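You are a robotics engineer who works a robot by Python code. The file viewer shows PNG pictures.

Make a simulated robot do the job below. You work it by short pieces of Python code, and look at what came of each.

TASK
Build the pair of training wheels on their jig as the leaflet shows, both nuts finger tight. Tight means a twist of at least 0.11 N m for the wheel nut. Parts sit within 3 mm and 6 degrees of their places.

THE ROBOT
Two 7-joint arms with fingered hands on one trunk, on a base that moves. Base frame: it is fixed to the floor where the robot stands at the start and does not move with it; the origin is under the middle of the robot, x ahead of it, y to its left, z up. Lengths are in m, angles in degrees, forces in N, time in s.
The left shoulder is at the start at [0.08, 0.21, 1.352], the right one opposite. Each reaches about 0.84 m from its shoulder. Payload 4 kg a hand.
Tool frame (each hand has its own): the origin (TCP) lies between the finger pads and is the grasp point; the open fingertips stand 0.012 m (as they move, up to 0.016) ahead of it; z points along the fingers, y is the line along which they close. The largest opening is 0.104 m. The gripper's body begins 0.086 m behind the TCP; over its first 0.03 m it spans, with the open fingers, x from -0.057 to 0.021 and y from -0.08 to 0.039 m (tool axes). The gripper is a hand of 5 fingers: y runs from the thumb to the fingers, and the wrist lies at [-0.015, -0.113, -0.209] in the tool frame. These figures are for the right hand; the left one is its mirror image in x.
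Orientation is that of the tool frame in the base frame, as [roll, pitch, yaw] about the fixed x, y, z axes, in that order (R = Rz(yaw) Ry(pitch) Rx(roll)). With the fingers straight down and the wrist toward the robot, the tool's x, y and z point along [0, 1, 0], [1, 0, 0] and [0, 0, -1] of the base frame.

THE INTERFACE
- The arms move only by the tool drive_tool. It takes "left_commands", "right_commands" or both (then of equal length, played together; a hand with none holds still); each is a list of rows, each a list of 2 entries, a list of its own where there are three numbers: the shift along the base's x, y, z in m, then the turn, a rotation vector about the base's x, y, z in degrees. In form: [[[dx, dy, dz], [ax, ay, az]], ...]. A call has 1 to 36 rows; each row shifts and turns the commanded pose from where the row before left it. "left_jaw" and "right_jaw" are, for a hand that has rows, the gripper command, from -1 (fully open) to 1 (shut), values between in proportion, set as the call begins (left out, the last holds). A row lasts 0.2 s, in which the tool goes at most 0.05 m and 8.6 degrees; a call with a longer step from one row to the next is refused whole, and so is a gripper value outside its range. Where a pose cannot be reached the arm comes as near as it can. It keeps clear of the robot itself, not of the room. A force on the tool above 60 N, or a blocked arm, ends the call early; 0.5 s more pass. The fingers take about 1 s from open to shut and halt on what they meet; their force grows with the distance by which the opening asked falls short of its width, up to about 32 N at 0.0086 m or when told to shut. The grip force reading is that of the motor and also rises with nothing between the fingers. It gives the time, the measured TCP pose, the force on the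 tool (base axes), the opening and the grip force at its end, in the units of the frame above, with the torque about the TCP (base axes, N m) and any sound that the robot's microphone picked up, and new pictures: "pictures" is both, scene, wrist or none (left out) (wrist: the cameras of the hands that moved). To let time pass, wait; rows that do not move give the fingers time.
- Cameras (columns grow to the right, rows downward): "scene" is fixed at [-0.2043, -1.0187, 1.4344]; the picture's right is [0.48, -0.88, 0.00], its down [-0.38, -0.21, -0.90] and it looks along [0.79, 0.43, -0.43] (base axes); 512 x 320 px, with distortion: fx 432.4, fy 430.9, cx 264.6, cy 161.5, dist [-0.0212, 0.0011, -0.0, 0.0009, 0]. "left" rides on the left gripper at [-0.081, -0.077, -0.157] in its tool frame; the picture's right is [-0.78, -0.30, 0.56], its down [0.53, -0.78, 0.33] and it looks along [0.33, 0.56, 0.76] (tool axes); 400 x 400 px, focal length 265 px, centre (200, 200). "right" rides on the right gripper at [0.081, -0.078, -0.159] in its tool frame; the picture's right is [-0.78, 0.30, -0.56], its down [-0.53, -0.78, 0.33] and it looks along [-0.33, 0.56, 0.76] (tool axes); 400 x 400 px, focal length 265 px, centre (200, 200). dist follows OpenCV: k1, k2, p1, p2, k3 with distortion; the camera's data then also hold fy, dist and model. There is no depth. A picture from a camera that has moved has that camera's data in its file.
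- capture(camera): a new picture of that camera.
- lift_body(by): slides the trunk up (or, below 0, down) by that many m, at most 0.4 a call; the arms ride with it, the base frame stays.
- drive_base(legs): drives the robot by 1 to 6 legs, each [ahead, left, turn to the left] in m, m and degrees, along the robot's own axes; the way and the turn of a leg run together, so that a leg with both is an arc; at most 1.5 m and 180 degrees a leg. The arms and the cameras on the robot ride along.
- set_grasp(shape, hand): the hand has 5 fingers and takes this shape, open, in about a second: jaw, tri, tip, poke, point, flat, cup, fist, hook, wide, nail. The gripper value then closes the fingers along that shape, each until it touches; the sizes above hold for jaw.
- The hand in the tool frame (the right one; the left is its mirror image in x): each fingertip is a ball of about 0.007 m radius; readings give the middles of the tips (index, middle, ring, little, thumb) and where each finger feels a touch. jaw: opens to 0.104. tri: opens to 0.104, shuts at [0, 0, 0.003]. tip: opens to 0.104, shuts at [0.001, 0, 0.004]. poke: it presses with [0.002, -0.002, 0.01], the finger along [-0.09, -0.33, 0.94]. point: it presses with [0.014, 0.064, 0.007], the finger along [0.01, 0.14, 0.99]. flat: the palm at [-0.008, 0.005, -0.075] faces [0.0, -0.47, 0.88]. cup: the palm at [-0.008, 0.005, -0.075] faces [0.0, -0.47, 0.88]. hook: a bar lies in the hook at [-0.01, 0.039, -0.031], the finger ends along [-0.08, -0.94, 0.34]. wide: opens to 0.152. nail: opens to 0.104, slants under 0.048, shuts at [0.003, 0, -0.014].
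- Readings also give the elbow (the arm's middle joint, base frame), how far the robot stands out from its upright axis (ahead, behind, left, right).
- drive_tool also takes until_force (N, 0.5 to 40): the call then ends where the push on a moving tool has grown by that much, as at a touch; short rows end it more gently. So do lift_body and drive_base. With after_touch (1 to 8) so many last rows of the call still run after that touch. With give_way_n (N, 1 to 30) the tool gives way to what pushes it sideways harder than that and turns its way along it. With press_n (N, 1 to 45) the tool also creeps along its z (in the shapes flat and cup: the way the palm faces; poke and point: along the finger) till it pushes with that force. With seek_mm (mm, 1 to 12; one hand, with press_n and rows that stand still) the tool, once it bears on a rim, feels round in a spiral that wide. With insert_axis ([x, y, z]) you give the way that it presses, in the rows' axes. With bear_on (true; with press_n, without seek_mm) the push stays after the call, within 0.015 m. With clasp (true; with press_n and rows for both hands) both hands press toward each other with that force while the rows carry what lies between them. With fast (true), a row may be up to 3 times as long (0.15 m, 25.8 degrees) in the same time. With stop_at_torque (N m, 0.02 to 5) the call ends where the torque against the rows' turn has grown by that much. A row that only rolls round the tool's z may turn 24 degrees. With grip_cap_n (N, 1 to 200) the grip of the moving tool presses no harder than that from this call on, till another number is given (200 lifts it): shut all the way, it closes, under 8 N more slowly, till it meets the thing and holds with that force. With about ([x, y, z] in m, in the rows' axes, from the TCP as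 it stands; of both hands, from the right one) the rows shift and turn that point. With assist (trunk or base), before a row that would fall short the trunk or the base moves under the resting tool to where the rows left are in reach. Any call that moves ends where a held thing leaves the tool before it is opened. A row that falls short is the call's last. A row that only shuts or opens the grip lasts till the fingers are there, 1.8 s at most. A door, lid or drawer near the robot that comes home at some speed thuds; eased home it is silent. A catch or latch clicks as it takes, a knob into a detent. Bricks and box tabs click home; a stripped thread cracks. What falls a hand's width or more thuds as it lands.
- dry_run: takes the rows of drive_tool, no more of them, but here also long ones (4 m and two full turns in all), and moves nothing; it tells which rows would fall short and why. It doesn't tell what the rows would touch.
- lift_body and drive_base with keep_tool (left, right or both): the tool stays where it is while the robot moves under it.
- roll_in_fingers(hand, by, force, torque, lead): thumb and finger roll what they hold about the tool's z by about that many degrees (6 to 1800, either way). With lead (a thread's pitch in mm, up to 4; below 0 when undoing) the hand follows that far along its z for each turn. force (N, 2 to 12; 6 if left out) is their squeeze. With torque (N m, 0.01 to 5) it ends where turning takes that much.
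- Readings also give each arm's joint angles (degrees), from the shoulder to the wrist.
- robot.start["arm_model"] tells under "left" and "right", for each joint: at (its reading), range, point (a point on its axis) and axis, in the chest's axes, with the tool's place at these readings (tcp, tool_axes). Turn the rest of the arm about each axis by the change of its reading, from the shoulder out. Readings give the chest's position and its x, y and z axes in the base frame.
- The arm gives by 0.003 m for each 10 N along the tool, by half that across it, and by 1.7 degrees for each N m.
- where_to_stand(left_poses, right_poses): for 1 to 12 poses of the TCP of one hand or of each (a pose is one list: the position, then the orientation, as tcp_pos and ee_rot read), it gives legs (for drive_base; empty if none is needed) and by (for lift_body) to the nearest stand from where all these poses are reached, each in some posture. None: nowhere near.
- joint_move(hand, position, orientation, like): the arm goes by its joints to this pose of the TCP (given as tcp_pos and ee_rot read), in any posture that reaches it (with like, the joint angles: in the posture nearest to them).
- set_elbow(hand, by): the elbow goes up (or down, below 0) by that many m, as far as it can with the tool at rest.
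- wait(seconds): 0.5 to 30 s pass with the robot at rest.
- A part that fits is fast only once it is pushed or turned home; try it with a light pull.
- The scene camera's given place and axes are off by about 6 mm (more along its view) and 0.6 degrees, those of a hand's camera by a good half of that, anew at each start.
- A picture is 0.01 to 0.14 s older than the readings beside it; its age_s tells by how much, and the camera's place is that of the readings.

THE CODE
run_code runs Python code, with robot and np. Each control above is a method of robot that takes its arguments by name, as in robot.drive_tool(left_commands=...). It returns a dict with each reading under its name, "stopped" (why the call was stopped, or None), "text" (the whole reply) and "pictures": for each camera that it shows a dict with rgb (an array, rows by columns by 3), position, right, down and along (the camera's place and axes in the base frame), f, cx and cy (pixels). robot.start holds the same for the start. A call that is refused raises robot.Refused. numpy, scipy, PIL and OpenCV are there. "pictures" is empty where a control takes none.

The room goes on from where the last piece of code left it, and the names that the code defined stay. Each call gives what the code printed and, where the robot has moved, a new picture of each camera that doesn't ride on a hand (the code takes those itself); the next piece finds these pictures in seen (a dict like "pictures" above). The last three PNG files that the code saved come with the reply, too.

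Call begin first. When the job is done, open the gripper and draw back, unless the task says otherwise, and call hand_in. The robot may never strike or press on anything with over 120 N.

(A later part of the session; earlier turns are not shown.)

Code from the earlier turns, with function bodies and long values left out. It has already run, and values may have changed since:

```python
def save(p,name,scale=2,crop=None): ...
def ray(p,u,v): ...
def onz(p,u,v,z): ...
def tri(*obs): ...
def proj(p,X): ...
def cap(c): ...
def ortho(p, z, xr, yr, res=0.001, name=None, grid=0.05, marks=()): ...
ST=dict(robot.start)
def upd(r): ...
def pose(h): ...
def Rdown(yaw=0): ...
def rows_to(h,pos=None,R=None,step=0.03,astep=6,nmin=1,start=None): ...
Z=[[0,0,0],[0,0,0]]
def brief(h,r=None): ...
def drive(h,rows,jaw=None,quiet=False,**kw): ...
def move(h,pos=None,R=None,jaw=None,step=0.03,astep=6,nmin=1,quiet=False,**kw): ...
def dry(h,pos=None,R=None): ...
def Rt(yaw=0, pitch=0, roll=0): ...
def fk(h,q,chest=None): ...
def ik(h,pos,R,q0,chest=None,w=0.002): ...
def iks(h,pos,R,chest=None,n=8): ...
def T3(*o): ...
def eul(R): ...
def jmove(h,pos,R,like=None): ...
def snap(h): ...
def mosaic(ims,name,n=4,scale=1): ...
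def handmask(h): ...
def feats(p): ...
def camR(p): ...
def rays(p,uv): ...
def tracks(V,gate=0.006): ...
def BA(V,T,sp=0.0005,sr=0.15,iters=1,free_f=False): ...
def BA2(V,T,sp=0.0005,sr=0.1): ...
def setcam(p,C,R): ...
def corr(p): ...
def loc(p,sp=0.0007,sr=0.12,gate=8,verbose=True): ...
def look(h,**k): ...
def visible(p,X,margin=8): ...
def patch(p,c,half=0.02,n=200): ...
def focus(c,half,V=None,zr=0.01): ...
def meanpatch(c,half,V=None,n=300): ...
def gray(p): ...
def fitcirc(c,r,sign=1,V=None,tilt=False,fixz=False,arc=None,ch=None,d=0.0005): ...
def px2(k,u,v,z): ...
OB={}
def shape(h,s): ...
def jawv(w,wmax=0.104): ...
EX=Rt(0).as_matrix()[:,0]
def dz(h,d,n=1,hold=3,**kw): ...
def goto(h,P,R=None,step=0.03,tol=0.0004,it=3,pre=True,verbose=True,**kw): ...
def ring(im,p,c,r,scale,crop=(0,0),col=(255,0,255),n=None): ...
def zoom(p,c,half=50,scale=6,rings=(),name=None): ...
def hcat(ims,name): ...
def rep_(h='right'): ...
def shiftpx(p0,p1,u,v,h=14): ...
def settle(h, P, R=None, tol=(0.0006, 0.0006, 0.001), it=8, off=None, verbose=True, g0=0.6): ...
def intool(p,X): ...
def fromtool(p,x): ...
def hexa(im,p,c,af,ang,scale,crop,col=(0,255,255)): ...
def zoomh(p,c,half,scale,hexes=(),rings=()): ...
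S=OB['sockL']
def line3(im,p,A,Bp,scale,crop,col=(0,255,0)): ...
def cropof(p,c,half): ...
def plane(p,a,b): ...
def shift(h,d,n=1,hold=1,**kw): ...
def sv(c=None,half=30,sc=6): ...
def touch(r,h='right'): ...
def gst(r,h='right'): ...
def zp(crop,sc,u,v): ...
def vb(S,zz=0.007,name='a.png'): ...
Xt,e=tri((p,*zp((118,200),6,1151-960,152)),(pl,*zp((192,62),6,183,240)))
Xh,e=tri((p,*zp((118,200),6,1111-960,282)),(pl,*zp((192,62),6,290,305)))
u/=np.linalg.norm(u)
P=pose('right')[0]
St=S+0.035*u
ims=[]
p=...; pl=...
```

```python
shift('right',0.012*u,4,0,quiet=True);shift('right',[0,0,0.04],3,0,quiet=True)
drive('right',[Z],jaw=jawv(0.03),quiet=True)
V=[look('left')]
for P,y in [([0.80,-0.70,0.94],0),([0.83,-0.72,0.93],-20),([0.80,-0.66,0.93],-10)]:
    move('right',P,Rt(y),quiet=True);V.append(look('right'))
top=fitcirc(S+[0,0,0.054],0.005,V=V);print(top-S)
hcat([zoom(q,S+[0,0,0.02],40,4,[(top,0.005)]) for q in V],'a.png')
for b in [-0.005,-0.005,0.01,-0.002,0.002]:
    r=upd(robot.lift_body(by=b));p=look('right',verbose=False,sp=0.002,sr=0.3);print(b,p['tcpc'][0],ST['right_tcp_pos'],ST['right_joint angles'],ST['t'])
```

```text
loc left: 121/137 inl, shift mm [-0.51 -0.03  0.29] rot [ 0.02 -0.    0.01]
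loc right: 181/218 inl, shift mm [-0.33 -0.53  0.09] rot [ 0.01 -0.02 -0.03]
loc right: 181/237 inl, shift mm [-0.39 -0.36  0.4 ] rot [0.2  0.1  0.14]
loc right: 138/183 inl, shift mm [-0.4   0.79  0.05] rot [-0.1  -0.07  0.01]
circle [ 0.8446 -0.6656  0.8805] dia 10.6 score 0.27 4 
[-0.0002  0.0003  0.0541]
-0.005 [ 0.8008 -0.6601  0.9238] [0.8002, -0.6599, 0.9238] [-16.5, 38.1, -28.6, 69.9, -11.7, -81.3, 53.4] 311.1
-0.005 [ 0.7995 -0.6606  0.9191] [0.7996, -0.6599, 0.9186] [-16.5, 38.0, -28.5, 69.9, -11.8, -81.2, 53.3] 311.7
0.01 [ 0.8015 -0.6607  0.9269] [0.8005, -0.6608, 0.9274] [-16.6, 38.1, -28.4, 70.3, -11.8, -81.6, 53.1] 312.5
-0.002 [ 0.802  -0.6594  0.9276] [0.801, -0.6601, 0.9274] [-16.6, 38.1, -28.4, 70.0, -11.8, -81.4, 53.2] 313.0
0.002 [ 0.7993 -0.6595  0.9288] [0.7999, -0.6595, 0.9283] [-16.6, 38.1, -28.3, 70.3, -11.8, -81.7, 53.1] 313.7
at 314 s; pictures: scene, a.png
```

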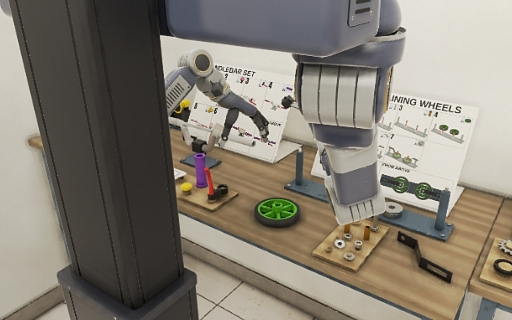

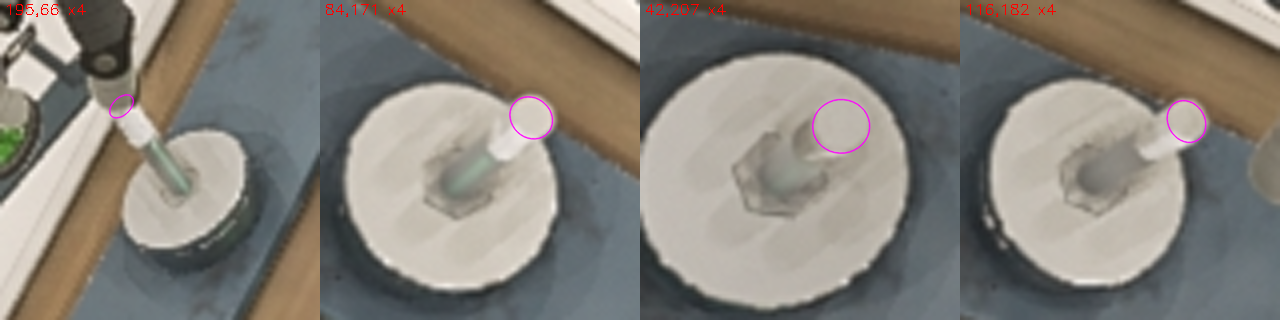

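```python
TOP={'L':S+[0,0,0.054],'R':OB['sockR']+[0,0,0.054]}
B=OB['boltR'].copy();B[:2]=[0.7287,-0.8112]
move('right',[B[0],B[1],0.93],Rt(0),quiet=True)
move('left',[0.68,-0.60,0.98],Rt(-35,5),quiet=True)
move('right',[B[0],B[1],0.885],Rt(0),quiet=True)
move('right',[B[0],B[1],0.861],Rt(0),step=0.008,quiet=True)
p0=settle('right',[B[0],B[1],0.8605],Rt(0),off=[-0.0005,0,0],tol=(0.0007,0.0004,0.0015),it=15)
pl0=look('left')
hcat([zoom(p0,B-[0,0,0.02],40,8,[(B,0.005)]),zoom(pl0,B-[0,0,0.02],40,8,[(B,0.005)])],'a.png')
```

```text
settle right [ 0.729  -0.8108  0.8607] [-0.3 -0.1  0.5] loc [[-1.5, 0.8, -2.2], [-0.2, 0.1, -0.2]]
loc left: 269/298 inl, shift mm [ 0.01 -0.03 -0.2 ] rot [-0.07  0.01 -0.02]
at 321 s; pictures: scene, a.png
```

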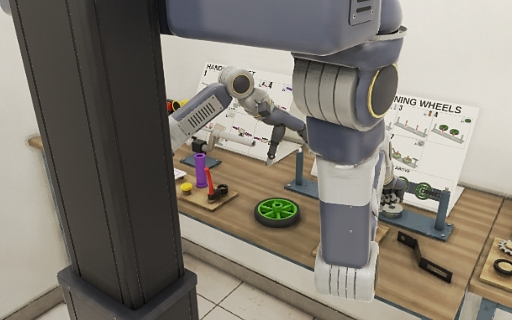

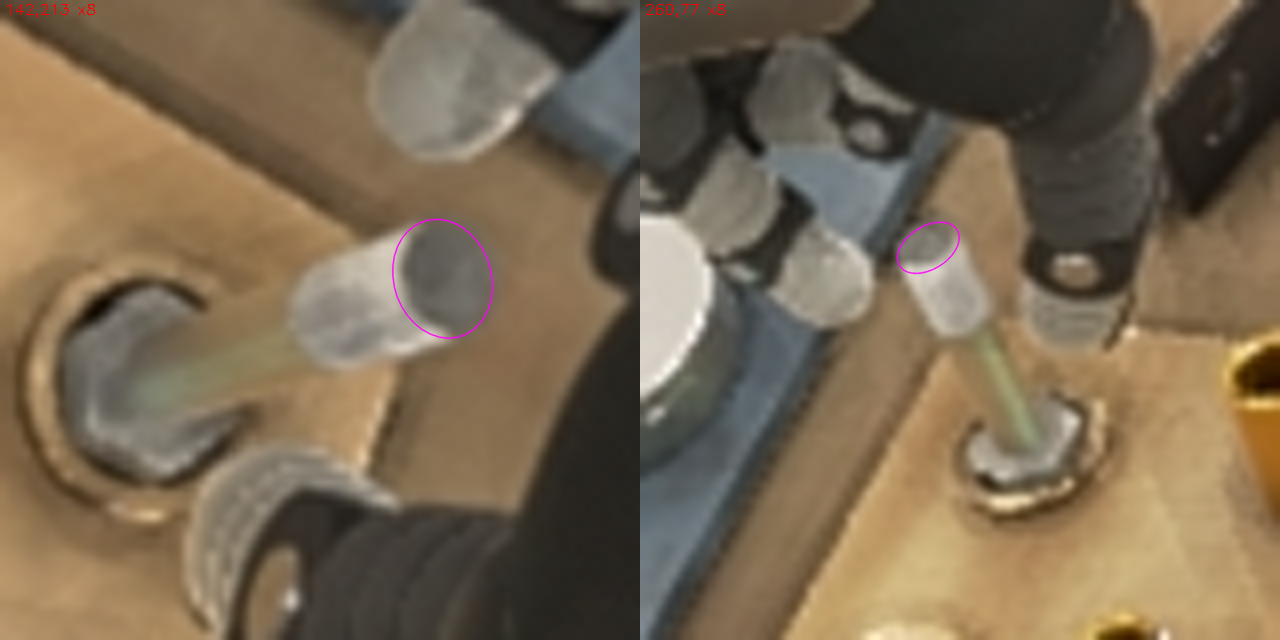

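```python
r=drive('right',[Z]*3,jaw=1,grip_cap_n=7,quiet=True);gst(r)
p1=look('right',verbose=False);hb=intool(p1,[B[0],B[1],0.8155]);print(hb)
r=drive('right',[[[0,0,0.004],[0,0,0]]]*2+[[[0,0,0.01],[0,0,0]]]*2,quiet=True);gst(r)
p=look('right');pl=look('left');Hd=fromtool(p,hb)
hcat([zoomh(p1,[B[0],B[1],0.8155],20,9,[([B[0],B[1],0.8155],0.017,83.5)]),zoom(p,Hd,20,9),zoomh(p,Hd,20,9,[(Hd,0.017,83.5)]),zoomh(pl,Hd,20,9,[(Hd,0.017,83.5)])],'a.png')
```

```text
t 323.2 open 0.0001 grip 7.0 tips [0.0013, 0.004, 0.0041] [0.0002, -0.0157, 0.0023] ['right_touch: [[0.0004, -0.0001, 0.0042], -, -, -, [-0.0012, -0.0097, 0.003]]'] ['right_mean force: [0.23, 0.01, 0.28]']
[-0.0007 -0.0002  0.0451]
  t 324.4 open 0.0001 grip 7.2 tips [0.0013, 0.004, 0.0041] [0.0002, -0.0157, 0.0023] ['right_touch: [[0.0004, -0.0003, 0.0036], -, -, -, [-0.0011, -0.0096, 0.0033]]'] []
loc right: 212/253 inl, shift mm [1.2  0.37 0.3 ] rot [-0.   -0.08 -0.01]
loc left: 278/298 inl, shift mm [ 0.08  0.07 -0.21] rot [-0.07  0.01 -0.03]
at 324 s; pictures: scene, a.png
```

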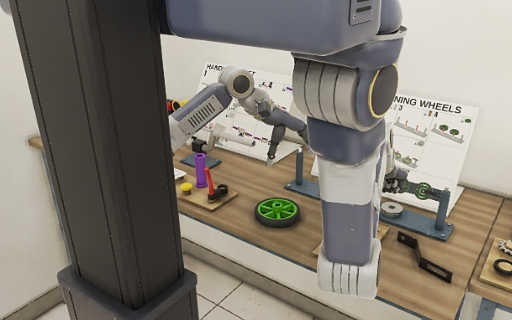

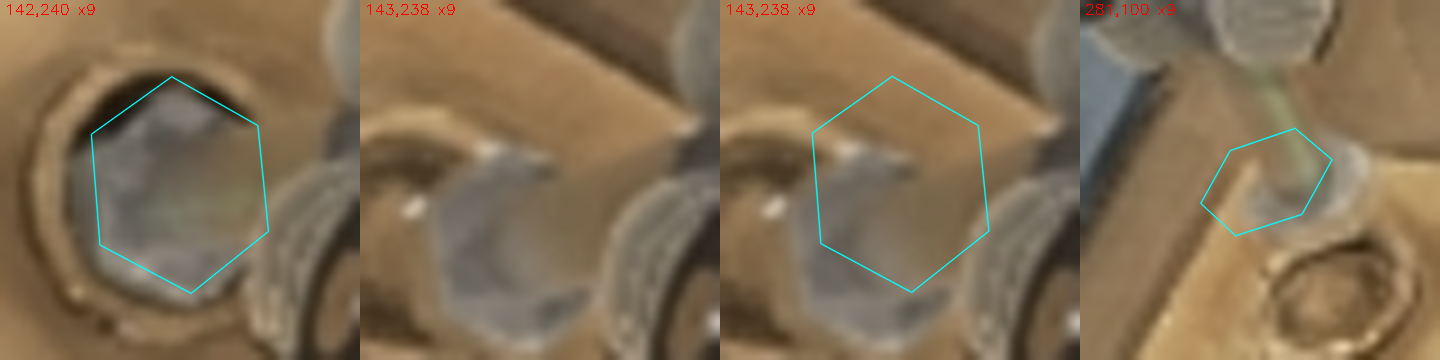

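```python
def ontool(p,u,v,zt):
    o,d=ray(p,u,v);P,R=p.get('tcpc',p['tcp']);o=R.inv().apply(o-P);d=R.inv().apply(d);return o+d*(zt-o[2])/d[2]
hb=ontool(p,*zp((143,238),9,158,243),0.0451);print(hb,tri((p,*zp((143,238),9,158,243)),(pl,*zp((281,100),9,225,192)))[0]-fromtool(p,hb))
S=OB['sockR']
Pc,Rc=p['tcpc'];Pn=S+[0,0,0.007+0.012]-Rt(0).apply(hb)
r=drive('right',rows_to('right',Pn,Rt(0),start=(Pc,Rc),step=0.02)+[[[0,0,-0.004],[0,0,0]]]*2+[Z],quiet=True);gst(r)
def vb2(hb,S,ang=83.5):
    p=look('right');pl=look('left');Hd=fromtool(p,hb);print('head-S',Hd-S);ims=[]
    for q in [p,pl]:
        ims.append(zoom(q,S+[0,0,0.01],20,9));ims.append(zoomh(q,S+[0,0,0.01],20,9,[(Hd,0.017,ang),(S,0.018,83.5,(255,0,0))]))
    hcat(ims,'a.png');return p,pl
p,pl=vb2(hb,S)
```

```text
[-0.0009 -0.0062  0.0451] [ 0.0013 -0.0017 -0.0041]
  t 326.4 open 0.0001 grip 7.2 tips [0.0013, 0.004, 0.0041] [0.001, -0.0139, 0.0032] ['right_touch: [[0.0008, 0.0004, 0.0039], -, -, -, [-0.0007, -0.0083, 0.0036]]'] []
loc right: 132/175 inl, shift mm [-0.03  0.16  1.52] rot [ 0.04 -0.1   0.08]
loc left: 238/257 inl, shift mm [0.03 0.19 0.01] rot [-0.08  0.01 -0.04]
head-S [0.0002 0.0015 0.0122]
at 326 s; pictures: scene, a.png
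```

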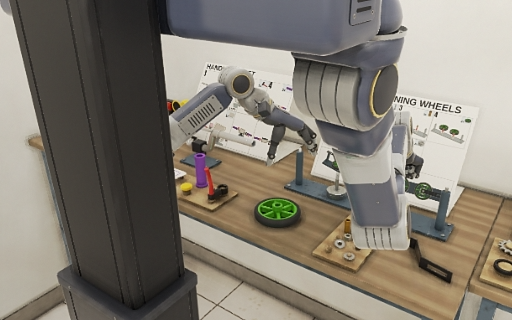

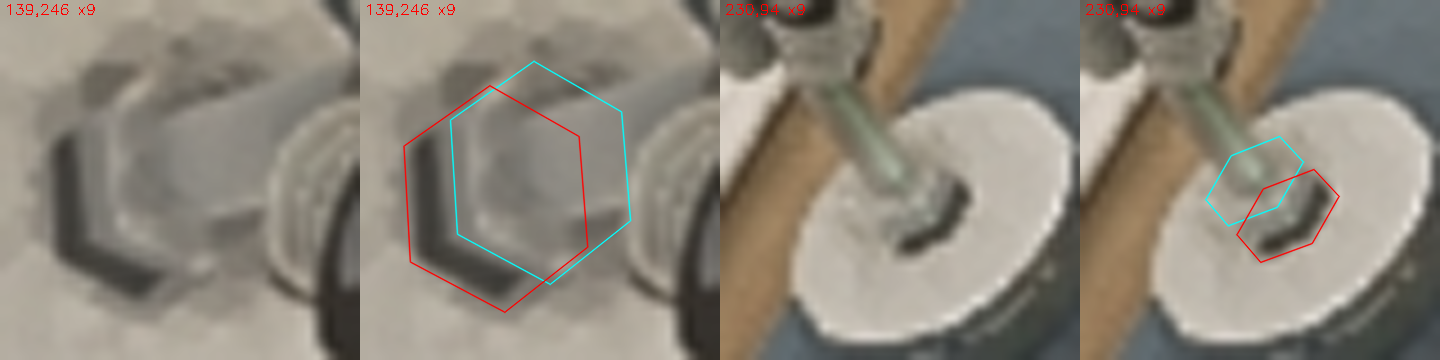

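```python
hb=ontool(p,*zp((139,246),9,196,162),0.0451);print(hb,fromtool(p,hb)-S)
e=S+[0,0,0.0085]-fromtool(p,hb)
r=drive('right',[[list(e/2),[0,0,0]]]*2+[Z],quiet=True);gst(r)
p,pl=vb2(hb,S)
```

```text
[-0.0019 -0.0049  0.0451] [0.0015 0.0004 0.0122]
  t 327.1 open 0.0001 grip 7.1 tips [0.0013, 0.004, 0.0041] [0.001, -0.0139, 0.0032] ['right_touch: [[0.0012, -0.0003, 0.004], -, -, -, [-0.0009, -0.0093, 0.0032]]'] []
loc right: 127/172 inl, shift mm [ 0.04 -0.14  0.49] rot [-0.02 -0.05  0.03]
loc left: 195/221 inl, shift mm [ 0.28  0.26 -0.14] rot [-0.09  0.03 -0.04]
head-S [-0.0005 -0.0025  0.0088]
at 327 s; pictures: scene, a.png
```

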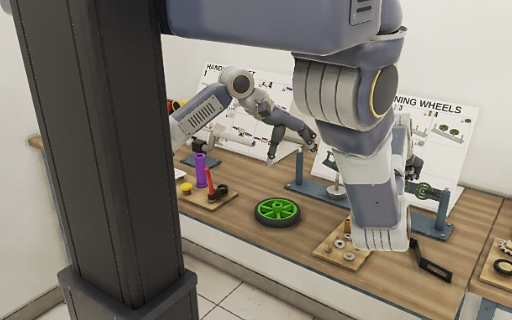

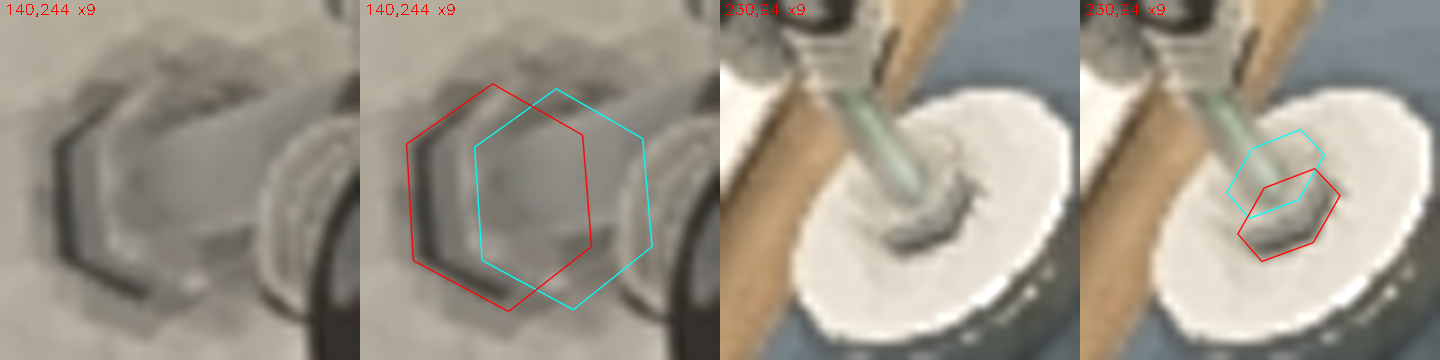

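```python
hb=ontool(p,*zp((140,244),9,186,184),0.0451);print(hb,fromtool(p,hb)-S)
r=drive('right',[[[-0.0002,0.0006,-0.0007],[0,0,0]]]*2+[[[0,0,-0.001],[0,0,0]]]*8,until_force=2,quiet=True);gst(r)
p,pl=vb2(hb,S);print(p['tcpc'][0]-S)
```

```text
[ 0.0002 -0.0047  0.0451] [-0.     -0.0004  0.0088]
right t=329.7 pos [ 0.8303 -0.8265  0.8713] rot [-179.8, 0.1, 83.7] F [0.9, -0.4, 0.9] M [-0.02, 0.02, 0.0] open 0.0001 grip 7.0 STOP: stopped in row 10 (right hand): the force on the tool changed by as much as was asked; the commanded pose now lies on the row's line, as far along as the tool got
   > right_touch: [[0.0011, 0.0004, 0.0045], -, -, -, [0.0006, -0.009, 0.0035]]
   > right joints allow a turn about the tool's z of: [90.0, -90.0]
   > stopped in row 10 (right hand): the force on the tool changed by as much as was asked; the commanded pose now lies on the row's line, as far along as the tool got
  t 329.7 open 0.0001 grip 7.0 tips [0.0013, 0.004, 0.0041] [0.001, -0.0139, 0.0032] ['right_touch: [[0.0011, 0.0004, 0.0045], -, -, -, [0.0006, -0.009, 0.0035]]'] []
loc right: 126/156 inl, shift mm [ 0.56  0.3  -0.86] rot [ 0.09 -0.04  0.02]
loc left: 229/254 inl, shift mm [ 0.17  0.17 -0.06] rot [-0.09  0.05 -0.03]
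head-S [-0.      0.0034 -0.0011]
[0.0047 0.0026 0.044 ]
at 330 s; pictures: scene, a.png
```

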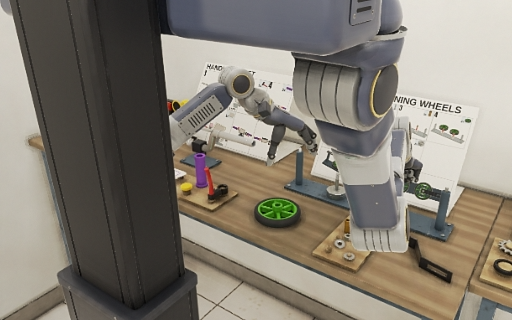

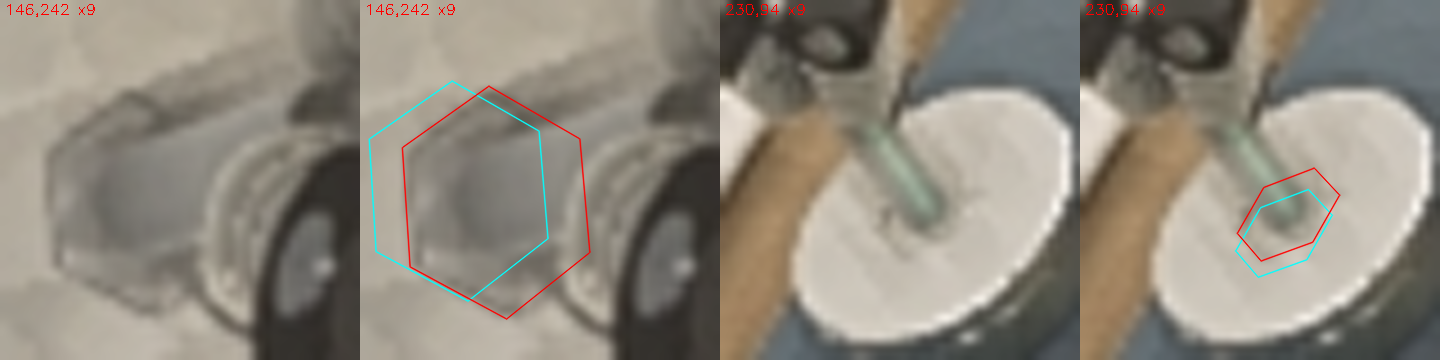

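```python
r=drive('right',[[[0,-0.0012,0.0002],[0,0,0]]]*2+[Z],quiet=True)
r=drive('right',[Z]*2,jaw=jawv(0.032),quiet=True);gst(r)
shift('right',[0,0,0.05],4,0,quiet=True)
V=[look('left')]
for P,y in [([0.78,-0.85,0.94],0),([0.80,-0.88,0.96],-15),([0.76,-0.80,0.93],-10)]:
    move('right',P,Rt(y),quiet=True);V.append(look('right'))
top=fitcirc(S+[0,0,0.054],0.005,V=V);print(top-S)
hcat([zoom(q,S+[0,0,0.02],40,4,[(S+[0,0,0.054],0.005)]) for q in V],'a.png')
```

```text
t 332.3 open 0.0338 grip 0.0 tips [-0.0005, 0.0232, 0.0041] [0.0017, -0.0232, 0.0037] [] ['right_mean force: [0.19, 0.35, 0.36]']
loc left: 246/268 inl, shift mm [ 0.2   0.12 -0.04] rot [-0.07  0.03 -0.03]
loc right: 249/285 inl, shift mm [-1.42  0.92  0.92] rot [ 0.01 -0.04 -0.02]
loc right: 185/236 inl, shift mm [-0.76  1.34  0.26] rot [0.   0.04 0.21]
loc right: 268/318 inl, shift mm [-0.43 -0.64  0.45] rot [-0.05  0.07 -0.05]
circle [ 0.8263 -0.8287  0.878 ] dia 11.6 score 0.24 4 
[-0.     -0.0001  0.0517]
at 337 s; pictures: scene, a.png
```

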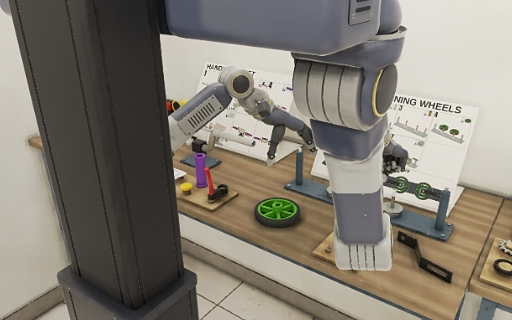

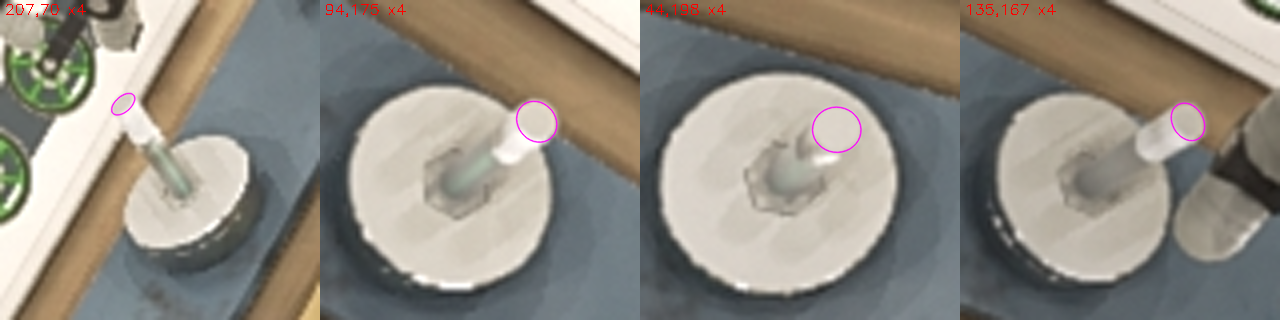

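```python
def approach(h,B,z,R,off=(-0.0003,0,0),w=0.03,high=0.92,tol=(0.0008,0.0005,0.0012),it=15):
    P=pose(h)[0]
    if P[2]<high-0.005: move(h,[P[0],P[1],high],None,quiet=True)
    T=np.array([B[0],B[1],0])-R.apply(off)*[1,1,0]
    move(h,T+[0,0,high],R,jaw=jawv(w),quiet=True)
    move(h,T+[0,0,z+0.022],R,quiet=True)
    settle(h,T+[0,0,z+0.022],R,it=1,tol=(0.0015,0.0015,0.002),verbose=False)
    drive(h,[[[0,0,-0.0055],[0,0,0]]]*4+[Z],quiet=True)
    return settle(h,T+[0,0,z],R,tol=tol,it=it)
B=OB['slvR']
p0=approach('right',B,0.8395,Rt(0),w=0.032)
r=drive('right',[Z]*3,jaw=1,grip_cap_n=6,quiet=True);gst(r)
p1=look('right',verbose=False);pl1=look('left',verbose=False)
st=intool(p1,B);print(st)
hcat([zoom(p0,B-[0,0,0.015],30,8,[(B,0.007)]),zoom(p1,B-[0,0,0.015],30,8,[(B,0.007),(B-[0,0,0.035],0.007)]),zoom(pl1,B-[0,0,0.015],30,8,[(B,0.007),(B-[0,0,0.035],0.007)])],'a.png')
```

```text
settle right [ 0.6798 -0.806   0.8384] [-0.1  0.1 -0.2] loc [[0.3, 2.4, -2.1], [-2.2, -1.0, 0.1], [-0.8, -0.8, -1.1], [1.5, -2.2, -0.5], [2.3, 0.1, 1.9], [1.6, -1.8, 0.3], [-0.5, 0.8, -0.8], [0.4, -1.3, 1.5], [1.1, 0.1, -1.3], [-0.4, -1.5, 0.6], [-0.7, 0.2, 1.4], [-0.7, 0.4, 1.1]]
  t 350.3 open 0.0118 grip 6.2 tips [0.0004, 0.0098, 0.0039] [-0.0006, -0.0139, 0.0029] ['right_touch: [[-0.0004, 0.0046, 0.0045], -, -, -, [0.0009, -0.0094, 0.0028]]'] ['right_mean force: [0.33, -0.02, -0.05]']
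[ 0.0002 -0.0005 -0.0054]
at 350 s; pictures: scene, a.png
```

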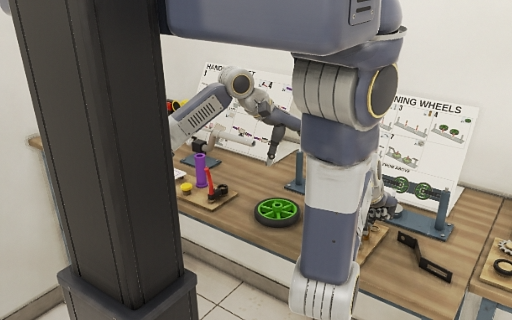

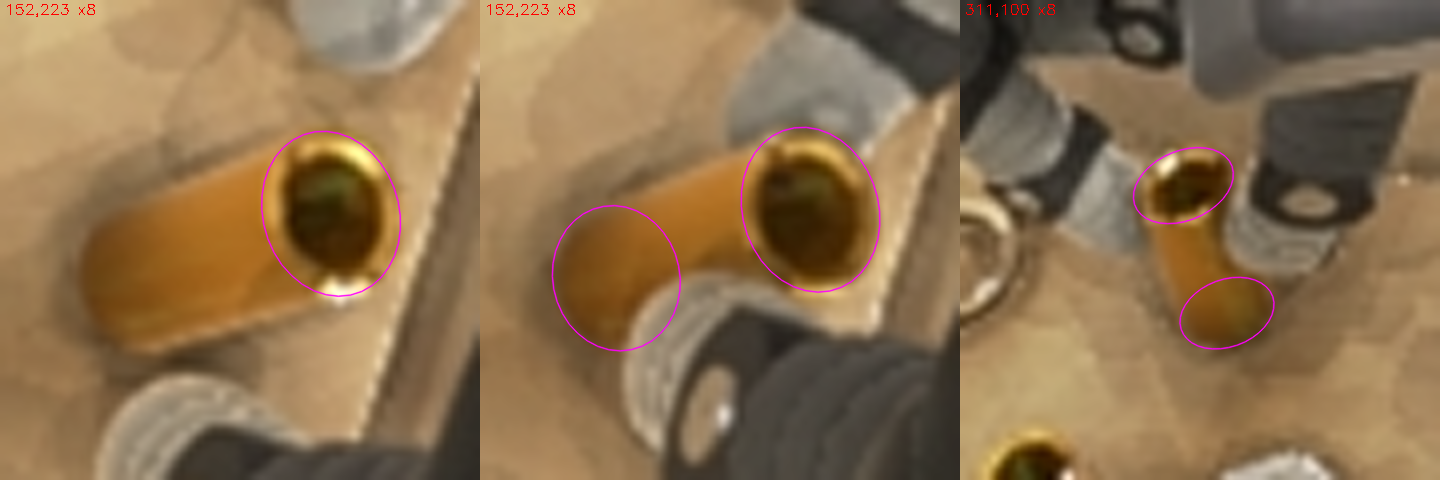

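```python
sb=st+[0,0,0.035]
r=drive('right',[[[0,0,0.004],[0,0,0]]]*2+[[[0,0,0.02],[0,0,0]]]*4,quiet=True);gst(r)
T=TOP['R'];Pn=T+[0,0,0.012]-Rt(0).apply(sb)
r=drive('right',rows_to('right',Pn,Rt(0),step=0.025)+[[[0,0,-0.003],[0,0,0]]]*2+[Z],quiet=True);gst(r)
def vs(T,st,sb):
    p=look('right',verbose=False);pl=look('left',verbose=False);a=fromtool(p,st);b=fromtool(p,sb);print('bottom-T',np.round((b-T)*1000,1),'top-T',np.round((a-T)*1000,1));ims=[]
    for q,hf,sc in [(p,30,8),(pl,24,10)]:
        ims.append(zoom(q,T+[0,0,0.012],hf,sc,[(a,0.007),(b,0.007),(T,0.005,(0,255,255))]))
    ims.append(zoom(pl,T+[0,0,0.012],24,10))
    hcat(ims,'a.png');return p,pl
p,pl=vs(T,st,sb)
```

```text
t 352.0 open 0.0118 grip 6.3 tips [0.0004, 0.0098, 0.0039] [-0.0006, -0.0139, 0.0029] ['right_touch: [[0.0001, 0.0053, 0.0037], -, -, -, [0.0012, -0.0093, 0.0033]]'] []
  t 354.0 open 0.0118 grip 6.2 tips [0.0004, 0.0098, 0.0039] [-0.0006, -0.0139, 0.0029] ['right_touch: [[-0.0001, 0.005, 0.0035], -, -, -, [0.0008, -0.0082, 0.0026]]'] []
bottom-T [-1.1 -0.7  6.4] top-T [-1.  -0.6 41.4]
at 354 s; pictures: scene, a.png
```

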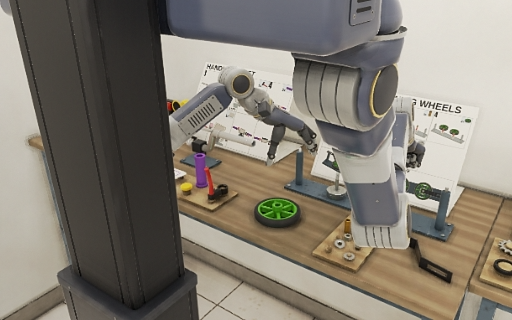

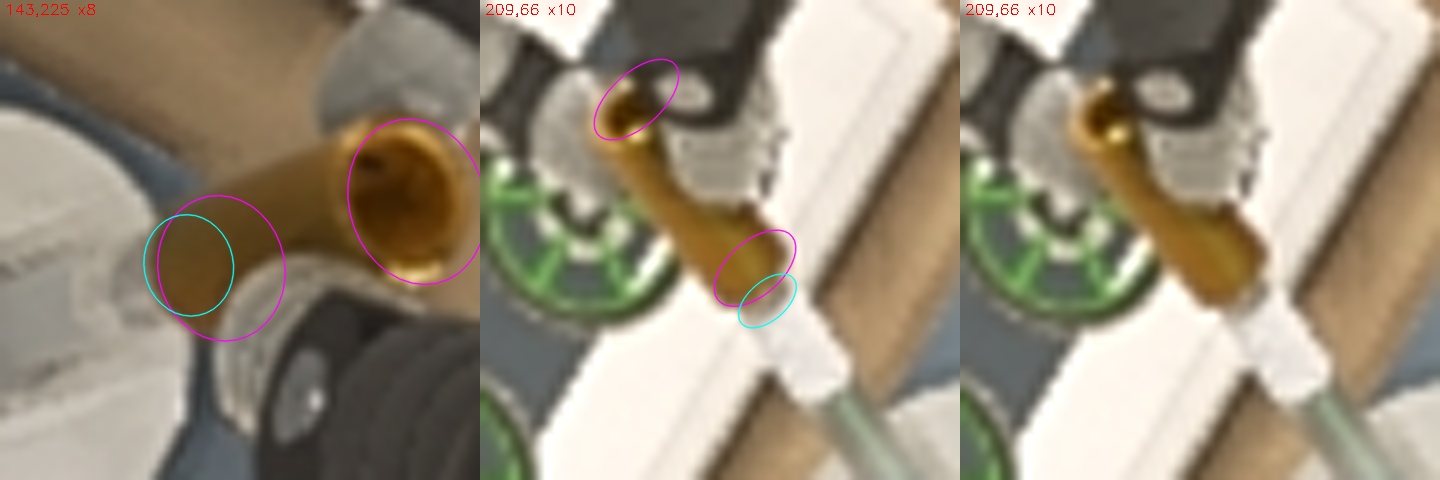

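```python
sb=ontool(p,*zp((143,225),8,209,268),sb[2]);st=ontool(p,*zp((143,225),8,401,200),st[2]);print(sb,st)
p=settle('right',T+[0,0,0.002],None,off=sb,tol=(0.0004,0.0004,0.0012),it=14)
p,pl=vs(T,st,sb)
```

```text
[ 0.0015 -0.0012  0.0296] [ 0.0018 -0.0013 -0.0054]
settle right [ 0.8271 -0.8298  0.9114] [0. 0. 0.] loc [[1.7, -0.6, -4.4], [-1.8, -1.9, -0.4], [-1.2, 0.2, 0.2], [-1.3, 0.4, 0.1], [-1.0, 0.1, 0.2], [1.2, 0.4, 0.1], [0.7, 0.1, 0.2], [-0.5, 0.9, 0.7], [-0.2, -0.9, -0.5], [-0.6, 0.4, -0.5], [-0.5, 0.7, -0.5], [0.2, -0.8, 0.4], [0.3, -0.3, 0.6]]
bottom-T [-0.3  0.4  1.5] top-T [-0.2  0.7 36.5]
at 363 s; pictures: scene, a.png
```

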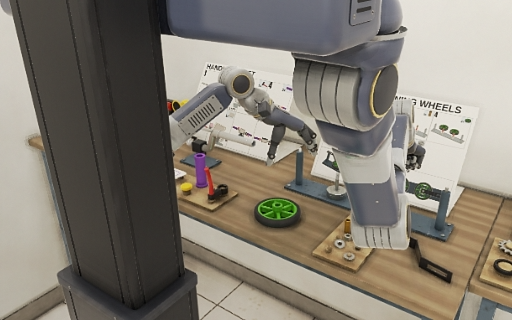

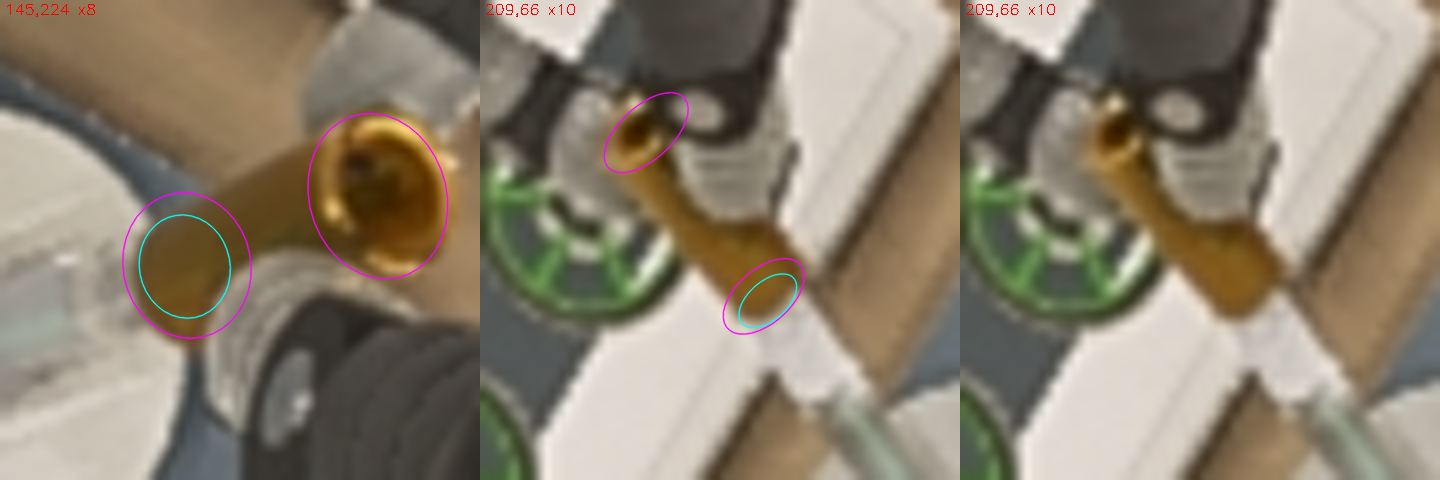

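```python
r=drive('right',[Z]*5,press_n=2,seek_mm=2.5);gst(r)
p,pl=vs(T,st,sb)
```

```text
right t=375.5 pos [ 0.8278 -0.8302  0.8625] rot [-179.9, 0.2, 83.5] F [-0.6, 0.2, 0.4] M [-0.03, 0.04, -0.02] open 0.0073 grip 6.1
   > left_mean force: [0.07, 0.03, 0.0]
   > right_mean force: [0.3, -0.07, -0.22]
   > right_touch: [[0.0001, 0.0049, 0.0039], -, -, -, [0.0013, -0.0091, 0.0027]]
   > right joints allow a turn about the tool's z of: [90.0, -90.0]
  t 375.5 open 0.0073 grip 6.1 tips [0.0015, 0.01, 0.0037] [0.0002, -0.0142, 0.0023] ['right_touch: [[0.0001, 0.0049, 0.0039], -, -, -, [0.0013, -0.0091, 0.0027]]'] ['right_mean force: [0.3, -0.07, -0.22]']
bottom-T [  1.1  -0.1 -46.3] top-T [  1.1   0.4 -11.3]
at 376 s; pictures: scene, a.png
```

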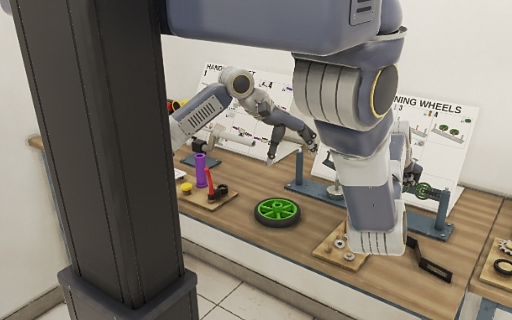

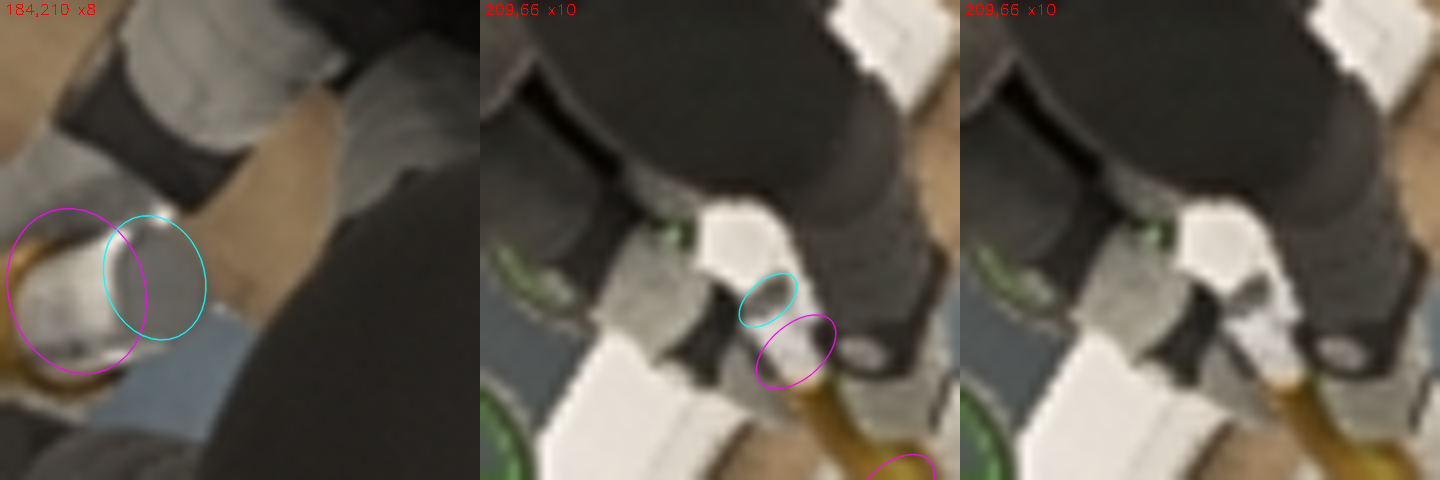

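```python
r=drive('right',[[[-0.0002,0.0002,-0.001],[0,0,0]]]*5,until_force=2,quiet=True)
r=drive('right',[Z]*2,jaw=jawv(0.034),quiet=True)
shift('right',[0,0,0.065],5,0,quiet=True)
move('right',[0.76,-0.83,0.93],Rt(0),quiet=True)
p=look('right');pl=look('left');S=OB['sockR']
hcat([zoom(q,S+[0,0,0.02],35,7,[(S+[0,0,0.054],0.005),(S+[0,0,0.035],0.007),(S,0.007)]) for q in (p,pl)],'b.png')
move('left',[0.70,-0.47,0.99],Rt(-40,5),quiet=True)
B=OB['slvL']
p0=approach('right',B,0.8395,Rt(0),w=0.032)
r=drive('right',[Z]*3,jaw=1,grip_cap_n=6,quiet=True);gst(r)
p1=look('right',verbose=False);pl1=look('left',verbose=False)
st=intool(p1,B);print(st)
hcat([zoom(p0,B-[0,0,0.015],30,8,[(B,0.007)]),zoom(p1,B-[0,0,0.015],30,8,[(B,0.007),(B-[0,0,0.035],0.007)]),zoom(pl1,B-[0,0,0.015],30,8,[(B,0.007),(B-[0,0,0.035],0.007)])],'a.png')
```

```text
loc right: 256/292 inl, shift mm [-0.24 -1.26  0.81] rot [-0.08 -0.08 -0.1 ]
loc left: 261/288 inl, shift mm [-0.12  0.2  -0.23] rot [-0.07 -0.01 -0.04]
settle right [ 0.6848 -0.7535  0.8401] [-0.5 -0.1  0.1] loc [[0.3, -0.9, -0.7], [0.6, -1.1, -0.2], [0.1, 1.3, 0.7], [-0.2, 1.2, 1.7], [-0.9, -0.3, 0.2], [-0.9, -0.4, 0.6], [-0.6, -0.6, 0.3], [-0.6, 1.7, -0.8], [-0.3, -1.5, 0.2], [-0.3, -1.6, 0.3], [0.2, -0.4, -0.6]]
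  t 396.1 open 0.0102 grip 5.5 tips [0.0004, 0.0136, 0.0043] [0.0, -0.0114, 0.0031] ['right_touch: [[-0.0014, 0.0086, 0.0033], -, -, -, [-0.0006, -0.0053, 0.0036]]'] ['right_mean force: [0.1, 0.01, 0.01]']
[-0.0009  0.0002 -0.004 ]
at 396 s; pictures: scene, b.png, a.png
```

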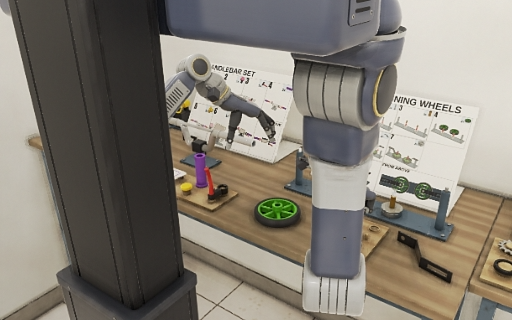

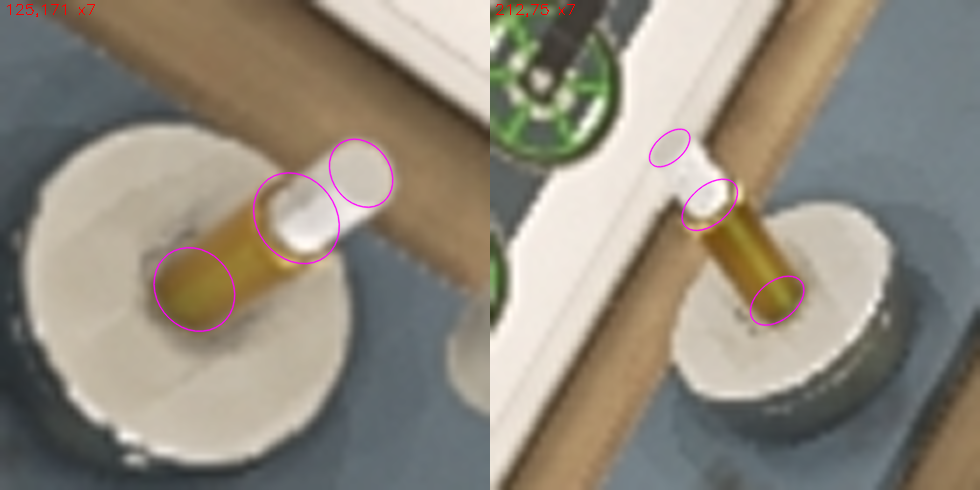

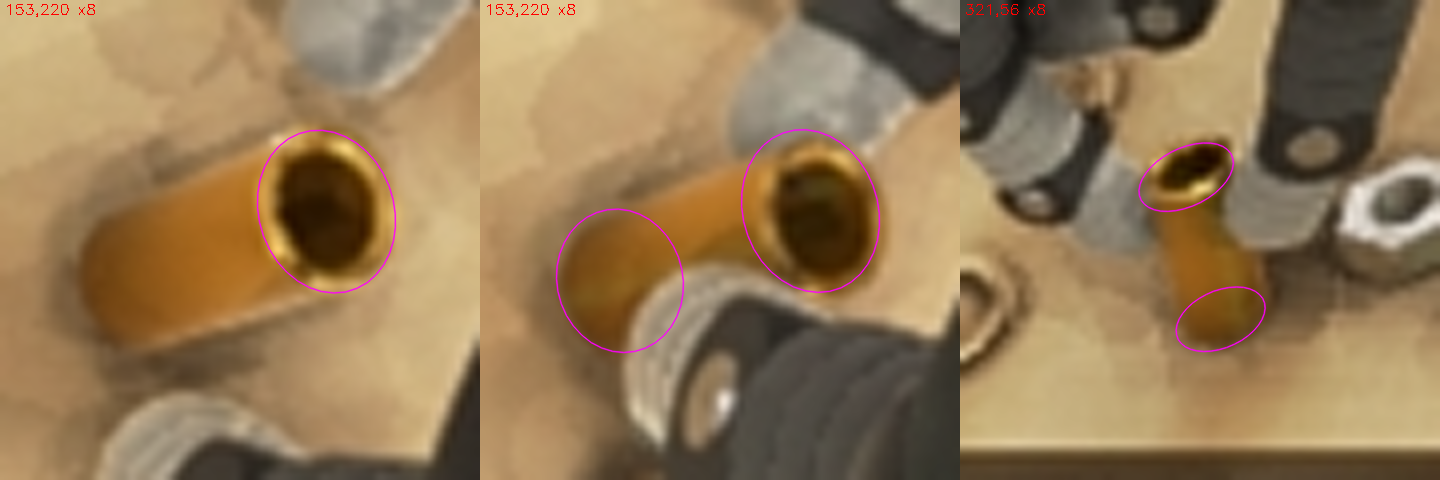

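```python
sb=st+[0,0,0.035]
r=drive('right',[[[0,0,0.004],[0,0,0]]]*2+[[[0,0,0.02],[0,0,0]]]*4,quiet=True);gst(r)
T=TOP['L'];Pn=T+[0,0,0.012]-Rt(0).apply(sb)
r=drive('right',rows_to('right',Pn,Rt(0),step=0.025)+[[[0,0,-0.003],[0,0,0]]]*2+[Z],quiet=True);gst(r)
p,pl=vs(T,st,sb)
```

```text
t 398.4 open 0.0094 grip 3.0 tips [0.0004, 0.0136, 0.0043] [0.0, -0.0114, 0.0031] ['right_touch: [[0.0004, 0.0084, 0.0036], -, -, -, [-0.0015, -0.0056, 0.0023]]'] []
  t 401.5 open 0.0093 grip 3.1 tips [0.0004, 0.0136, 0.0043] [0.0009, -0.012, 0.0029] ['right_touch: [[0.0004, 0.0087, 0.0044], -, -, -, [0.0002, -0.0057, 0.004]]'] []
bottom-T [-1.7 -2.4  6.3] top-T [-1.9 -2.3 41.3]
at 402 s; pictures: scene, a.png
```

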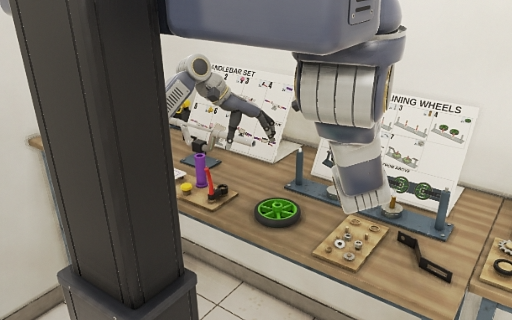

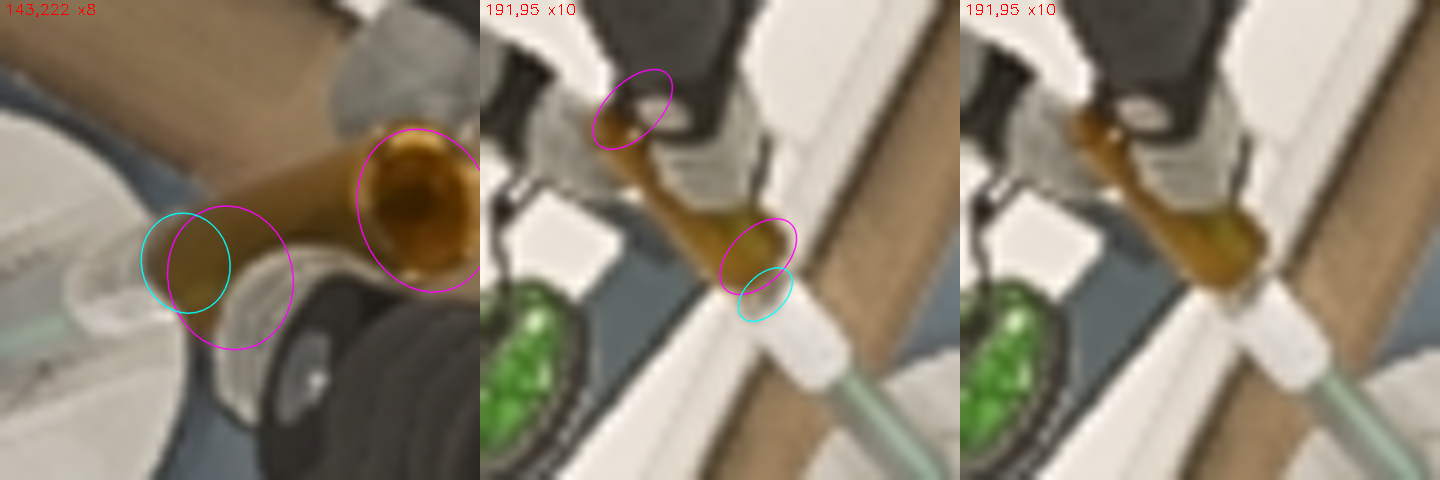

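```python
sb=ontool(p,*zp((143,222),8,222,269),sb[2]);st=ontool(p,*zp((143,222),8,418,201),st[2]);print(sb,st)
p=settle('right',T+[0,0,0.003],None,off=sb,tol=(0.0006,0.0006,0.0012),it=10)
r=drive('right',[Z]*5,press_n=2,seek_mm=2.5);gst(r)
p,pl=vs(T,st,sb)
```

```text
[0.0003 0.0004 0.031 ] [ 0.0001  0.0005 -0.004 ]
settle right [ 0.8446 -0.6655  0.9137] [0. 0. 0.] loc [[1.4, 1.2, -3.3], [-1.6, 0.3, 0.3], [0.3, -1.3, 1.3], [1.4, -1.4, -0.0], [2.0, 0.2, -0.6], [1.7, -0.2, -0.1], [-1.4, -0.9, -0.4], [-1.3, -0.8, -0.7], [2.1, 0.3, 0.1], [-0.3, -0.6, 0.7]]
right t=420.6 pos [ 0.8438 -0.6665  0.8647] rot [179.9, 0.0, 83.5] F [0.0, -0.3, 0.3] M [0.01, 0.0, -0.01] open 0.0097 grip 2.8
   > left_mean force: [0.05, 0.03, 0.0]
   > right_mean force: [0.07, 0.1, -0.21]
   > right_touch: [[0.0001, 0.0076, 0.0033], -, -, -, [-0.0018, -0.0056, 0.0039]]
   > right joints allow a turn about the tool's z of: [50.0, -90.0]
  t 420.6 open 0.0097 grip 2.8 tips [0.0004, 0.0136, 0.0043] [0.0017, -0.0118, 0.0031] ['right_touch: [[0.0001, 0.0076, 0.0033], -, -, -, [-0.0018, -0.0056, 0.0039]]'] ['right_mean force: [0.07, 0.1, -0.21]']
bottom-T [ -1.5  -0.  -46.8] top-T [ -1.5  -0.2 -11.8]
at 421 s; pictures: scene, a.png
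```

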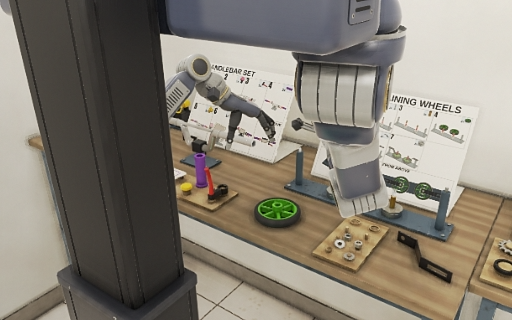

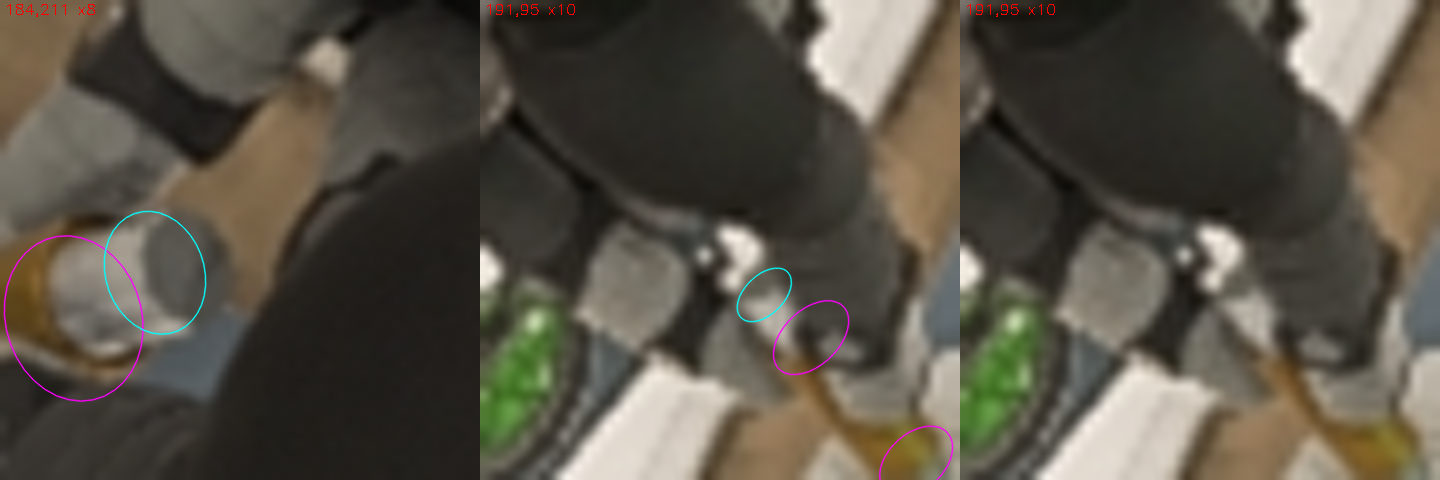

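```python
r=drive('right',[[[0.0002,0.0002,-0.001],[0,0,0]]]*5,until_force=2,quiet=True)
r=drive('right',[Z]*2,jaw=jawv(0.034),quiet=True)
shift('right',[0,0,0.065],5,0,quiet=True)
move('right',[0.78,-0.68,0.93],Rt(0),quiet=True)
p=look('right');pl=look('left');S=OB['sockL']
hcat([zoom(q,S+[0,0,0.02],35,7,[(S+[0,0,0.054],0.005),(S+[0,0,0.035],0.007),(S,0.007)]) for q in (p,pl)],'b.png')
W0=np.array([0.68,-0.555,0.83])
for c,hf in [([0.68,-0.555,0.835],0.018)]:
    print(focus(np.array(c),hf,zr=0.015)[:2])
mosaic([meanpatch([0.68,-0.555,z],0.075,n=450) for z in (0.815,0.825,0.835)],'a.png',3)
```

```text
loc right: 164/192 inl, shift mm [-0.13 -0.04  1.36] rot [-0.08 -0.11  0.02]
loc left: 161/185 inl, shift mm [ 0.66 -0.97 -0.15] rot [-0.01 -0.07 -0.1 ]
(np.float64(0.8325), np.float64(0.8919571756851894))
at 426 s; pictures: scene, b.png, a.png
```

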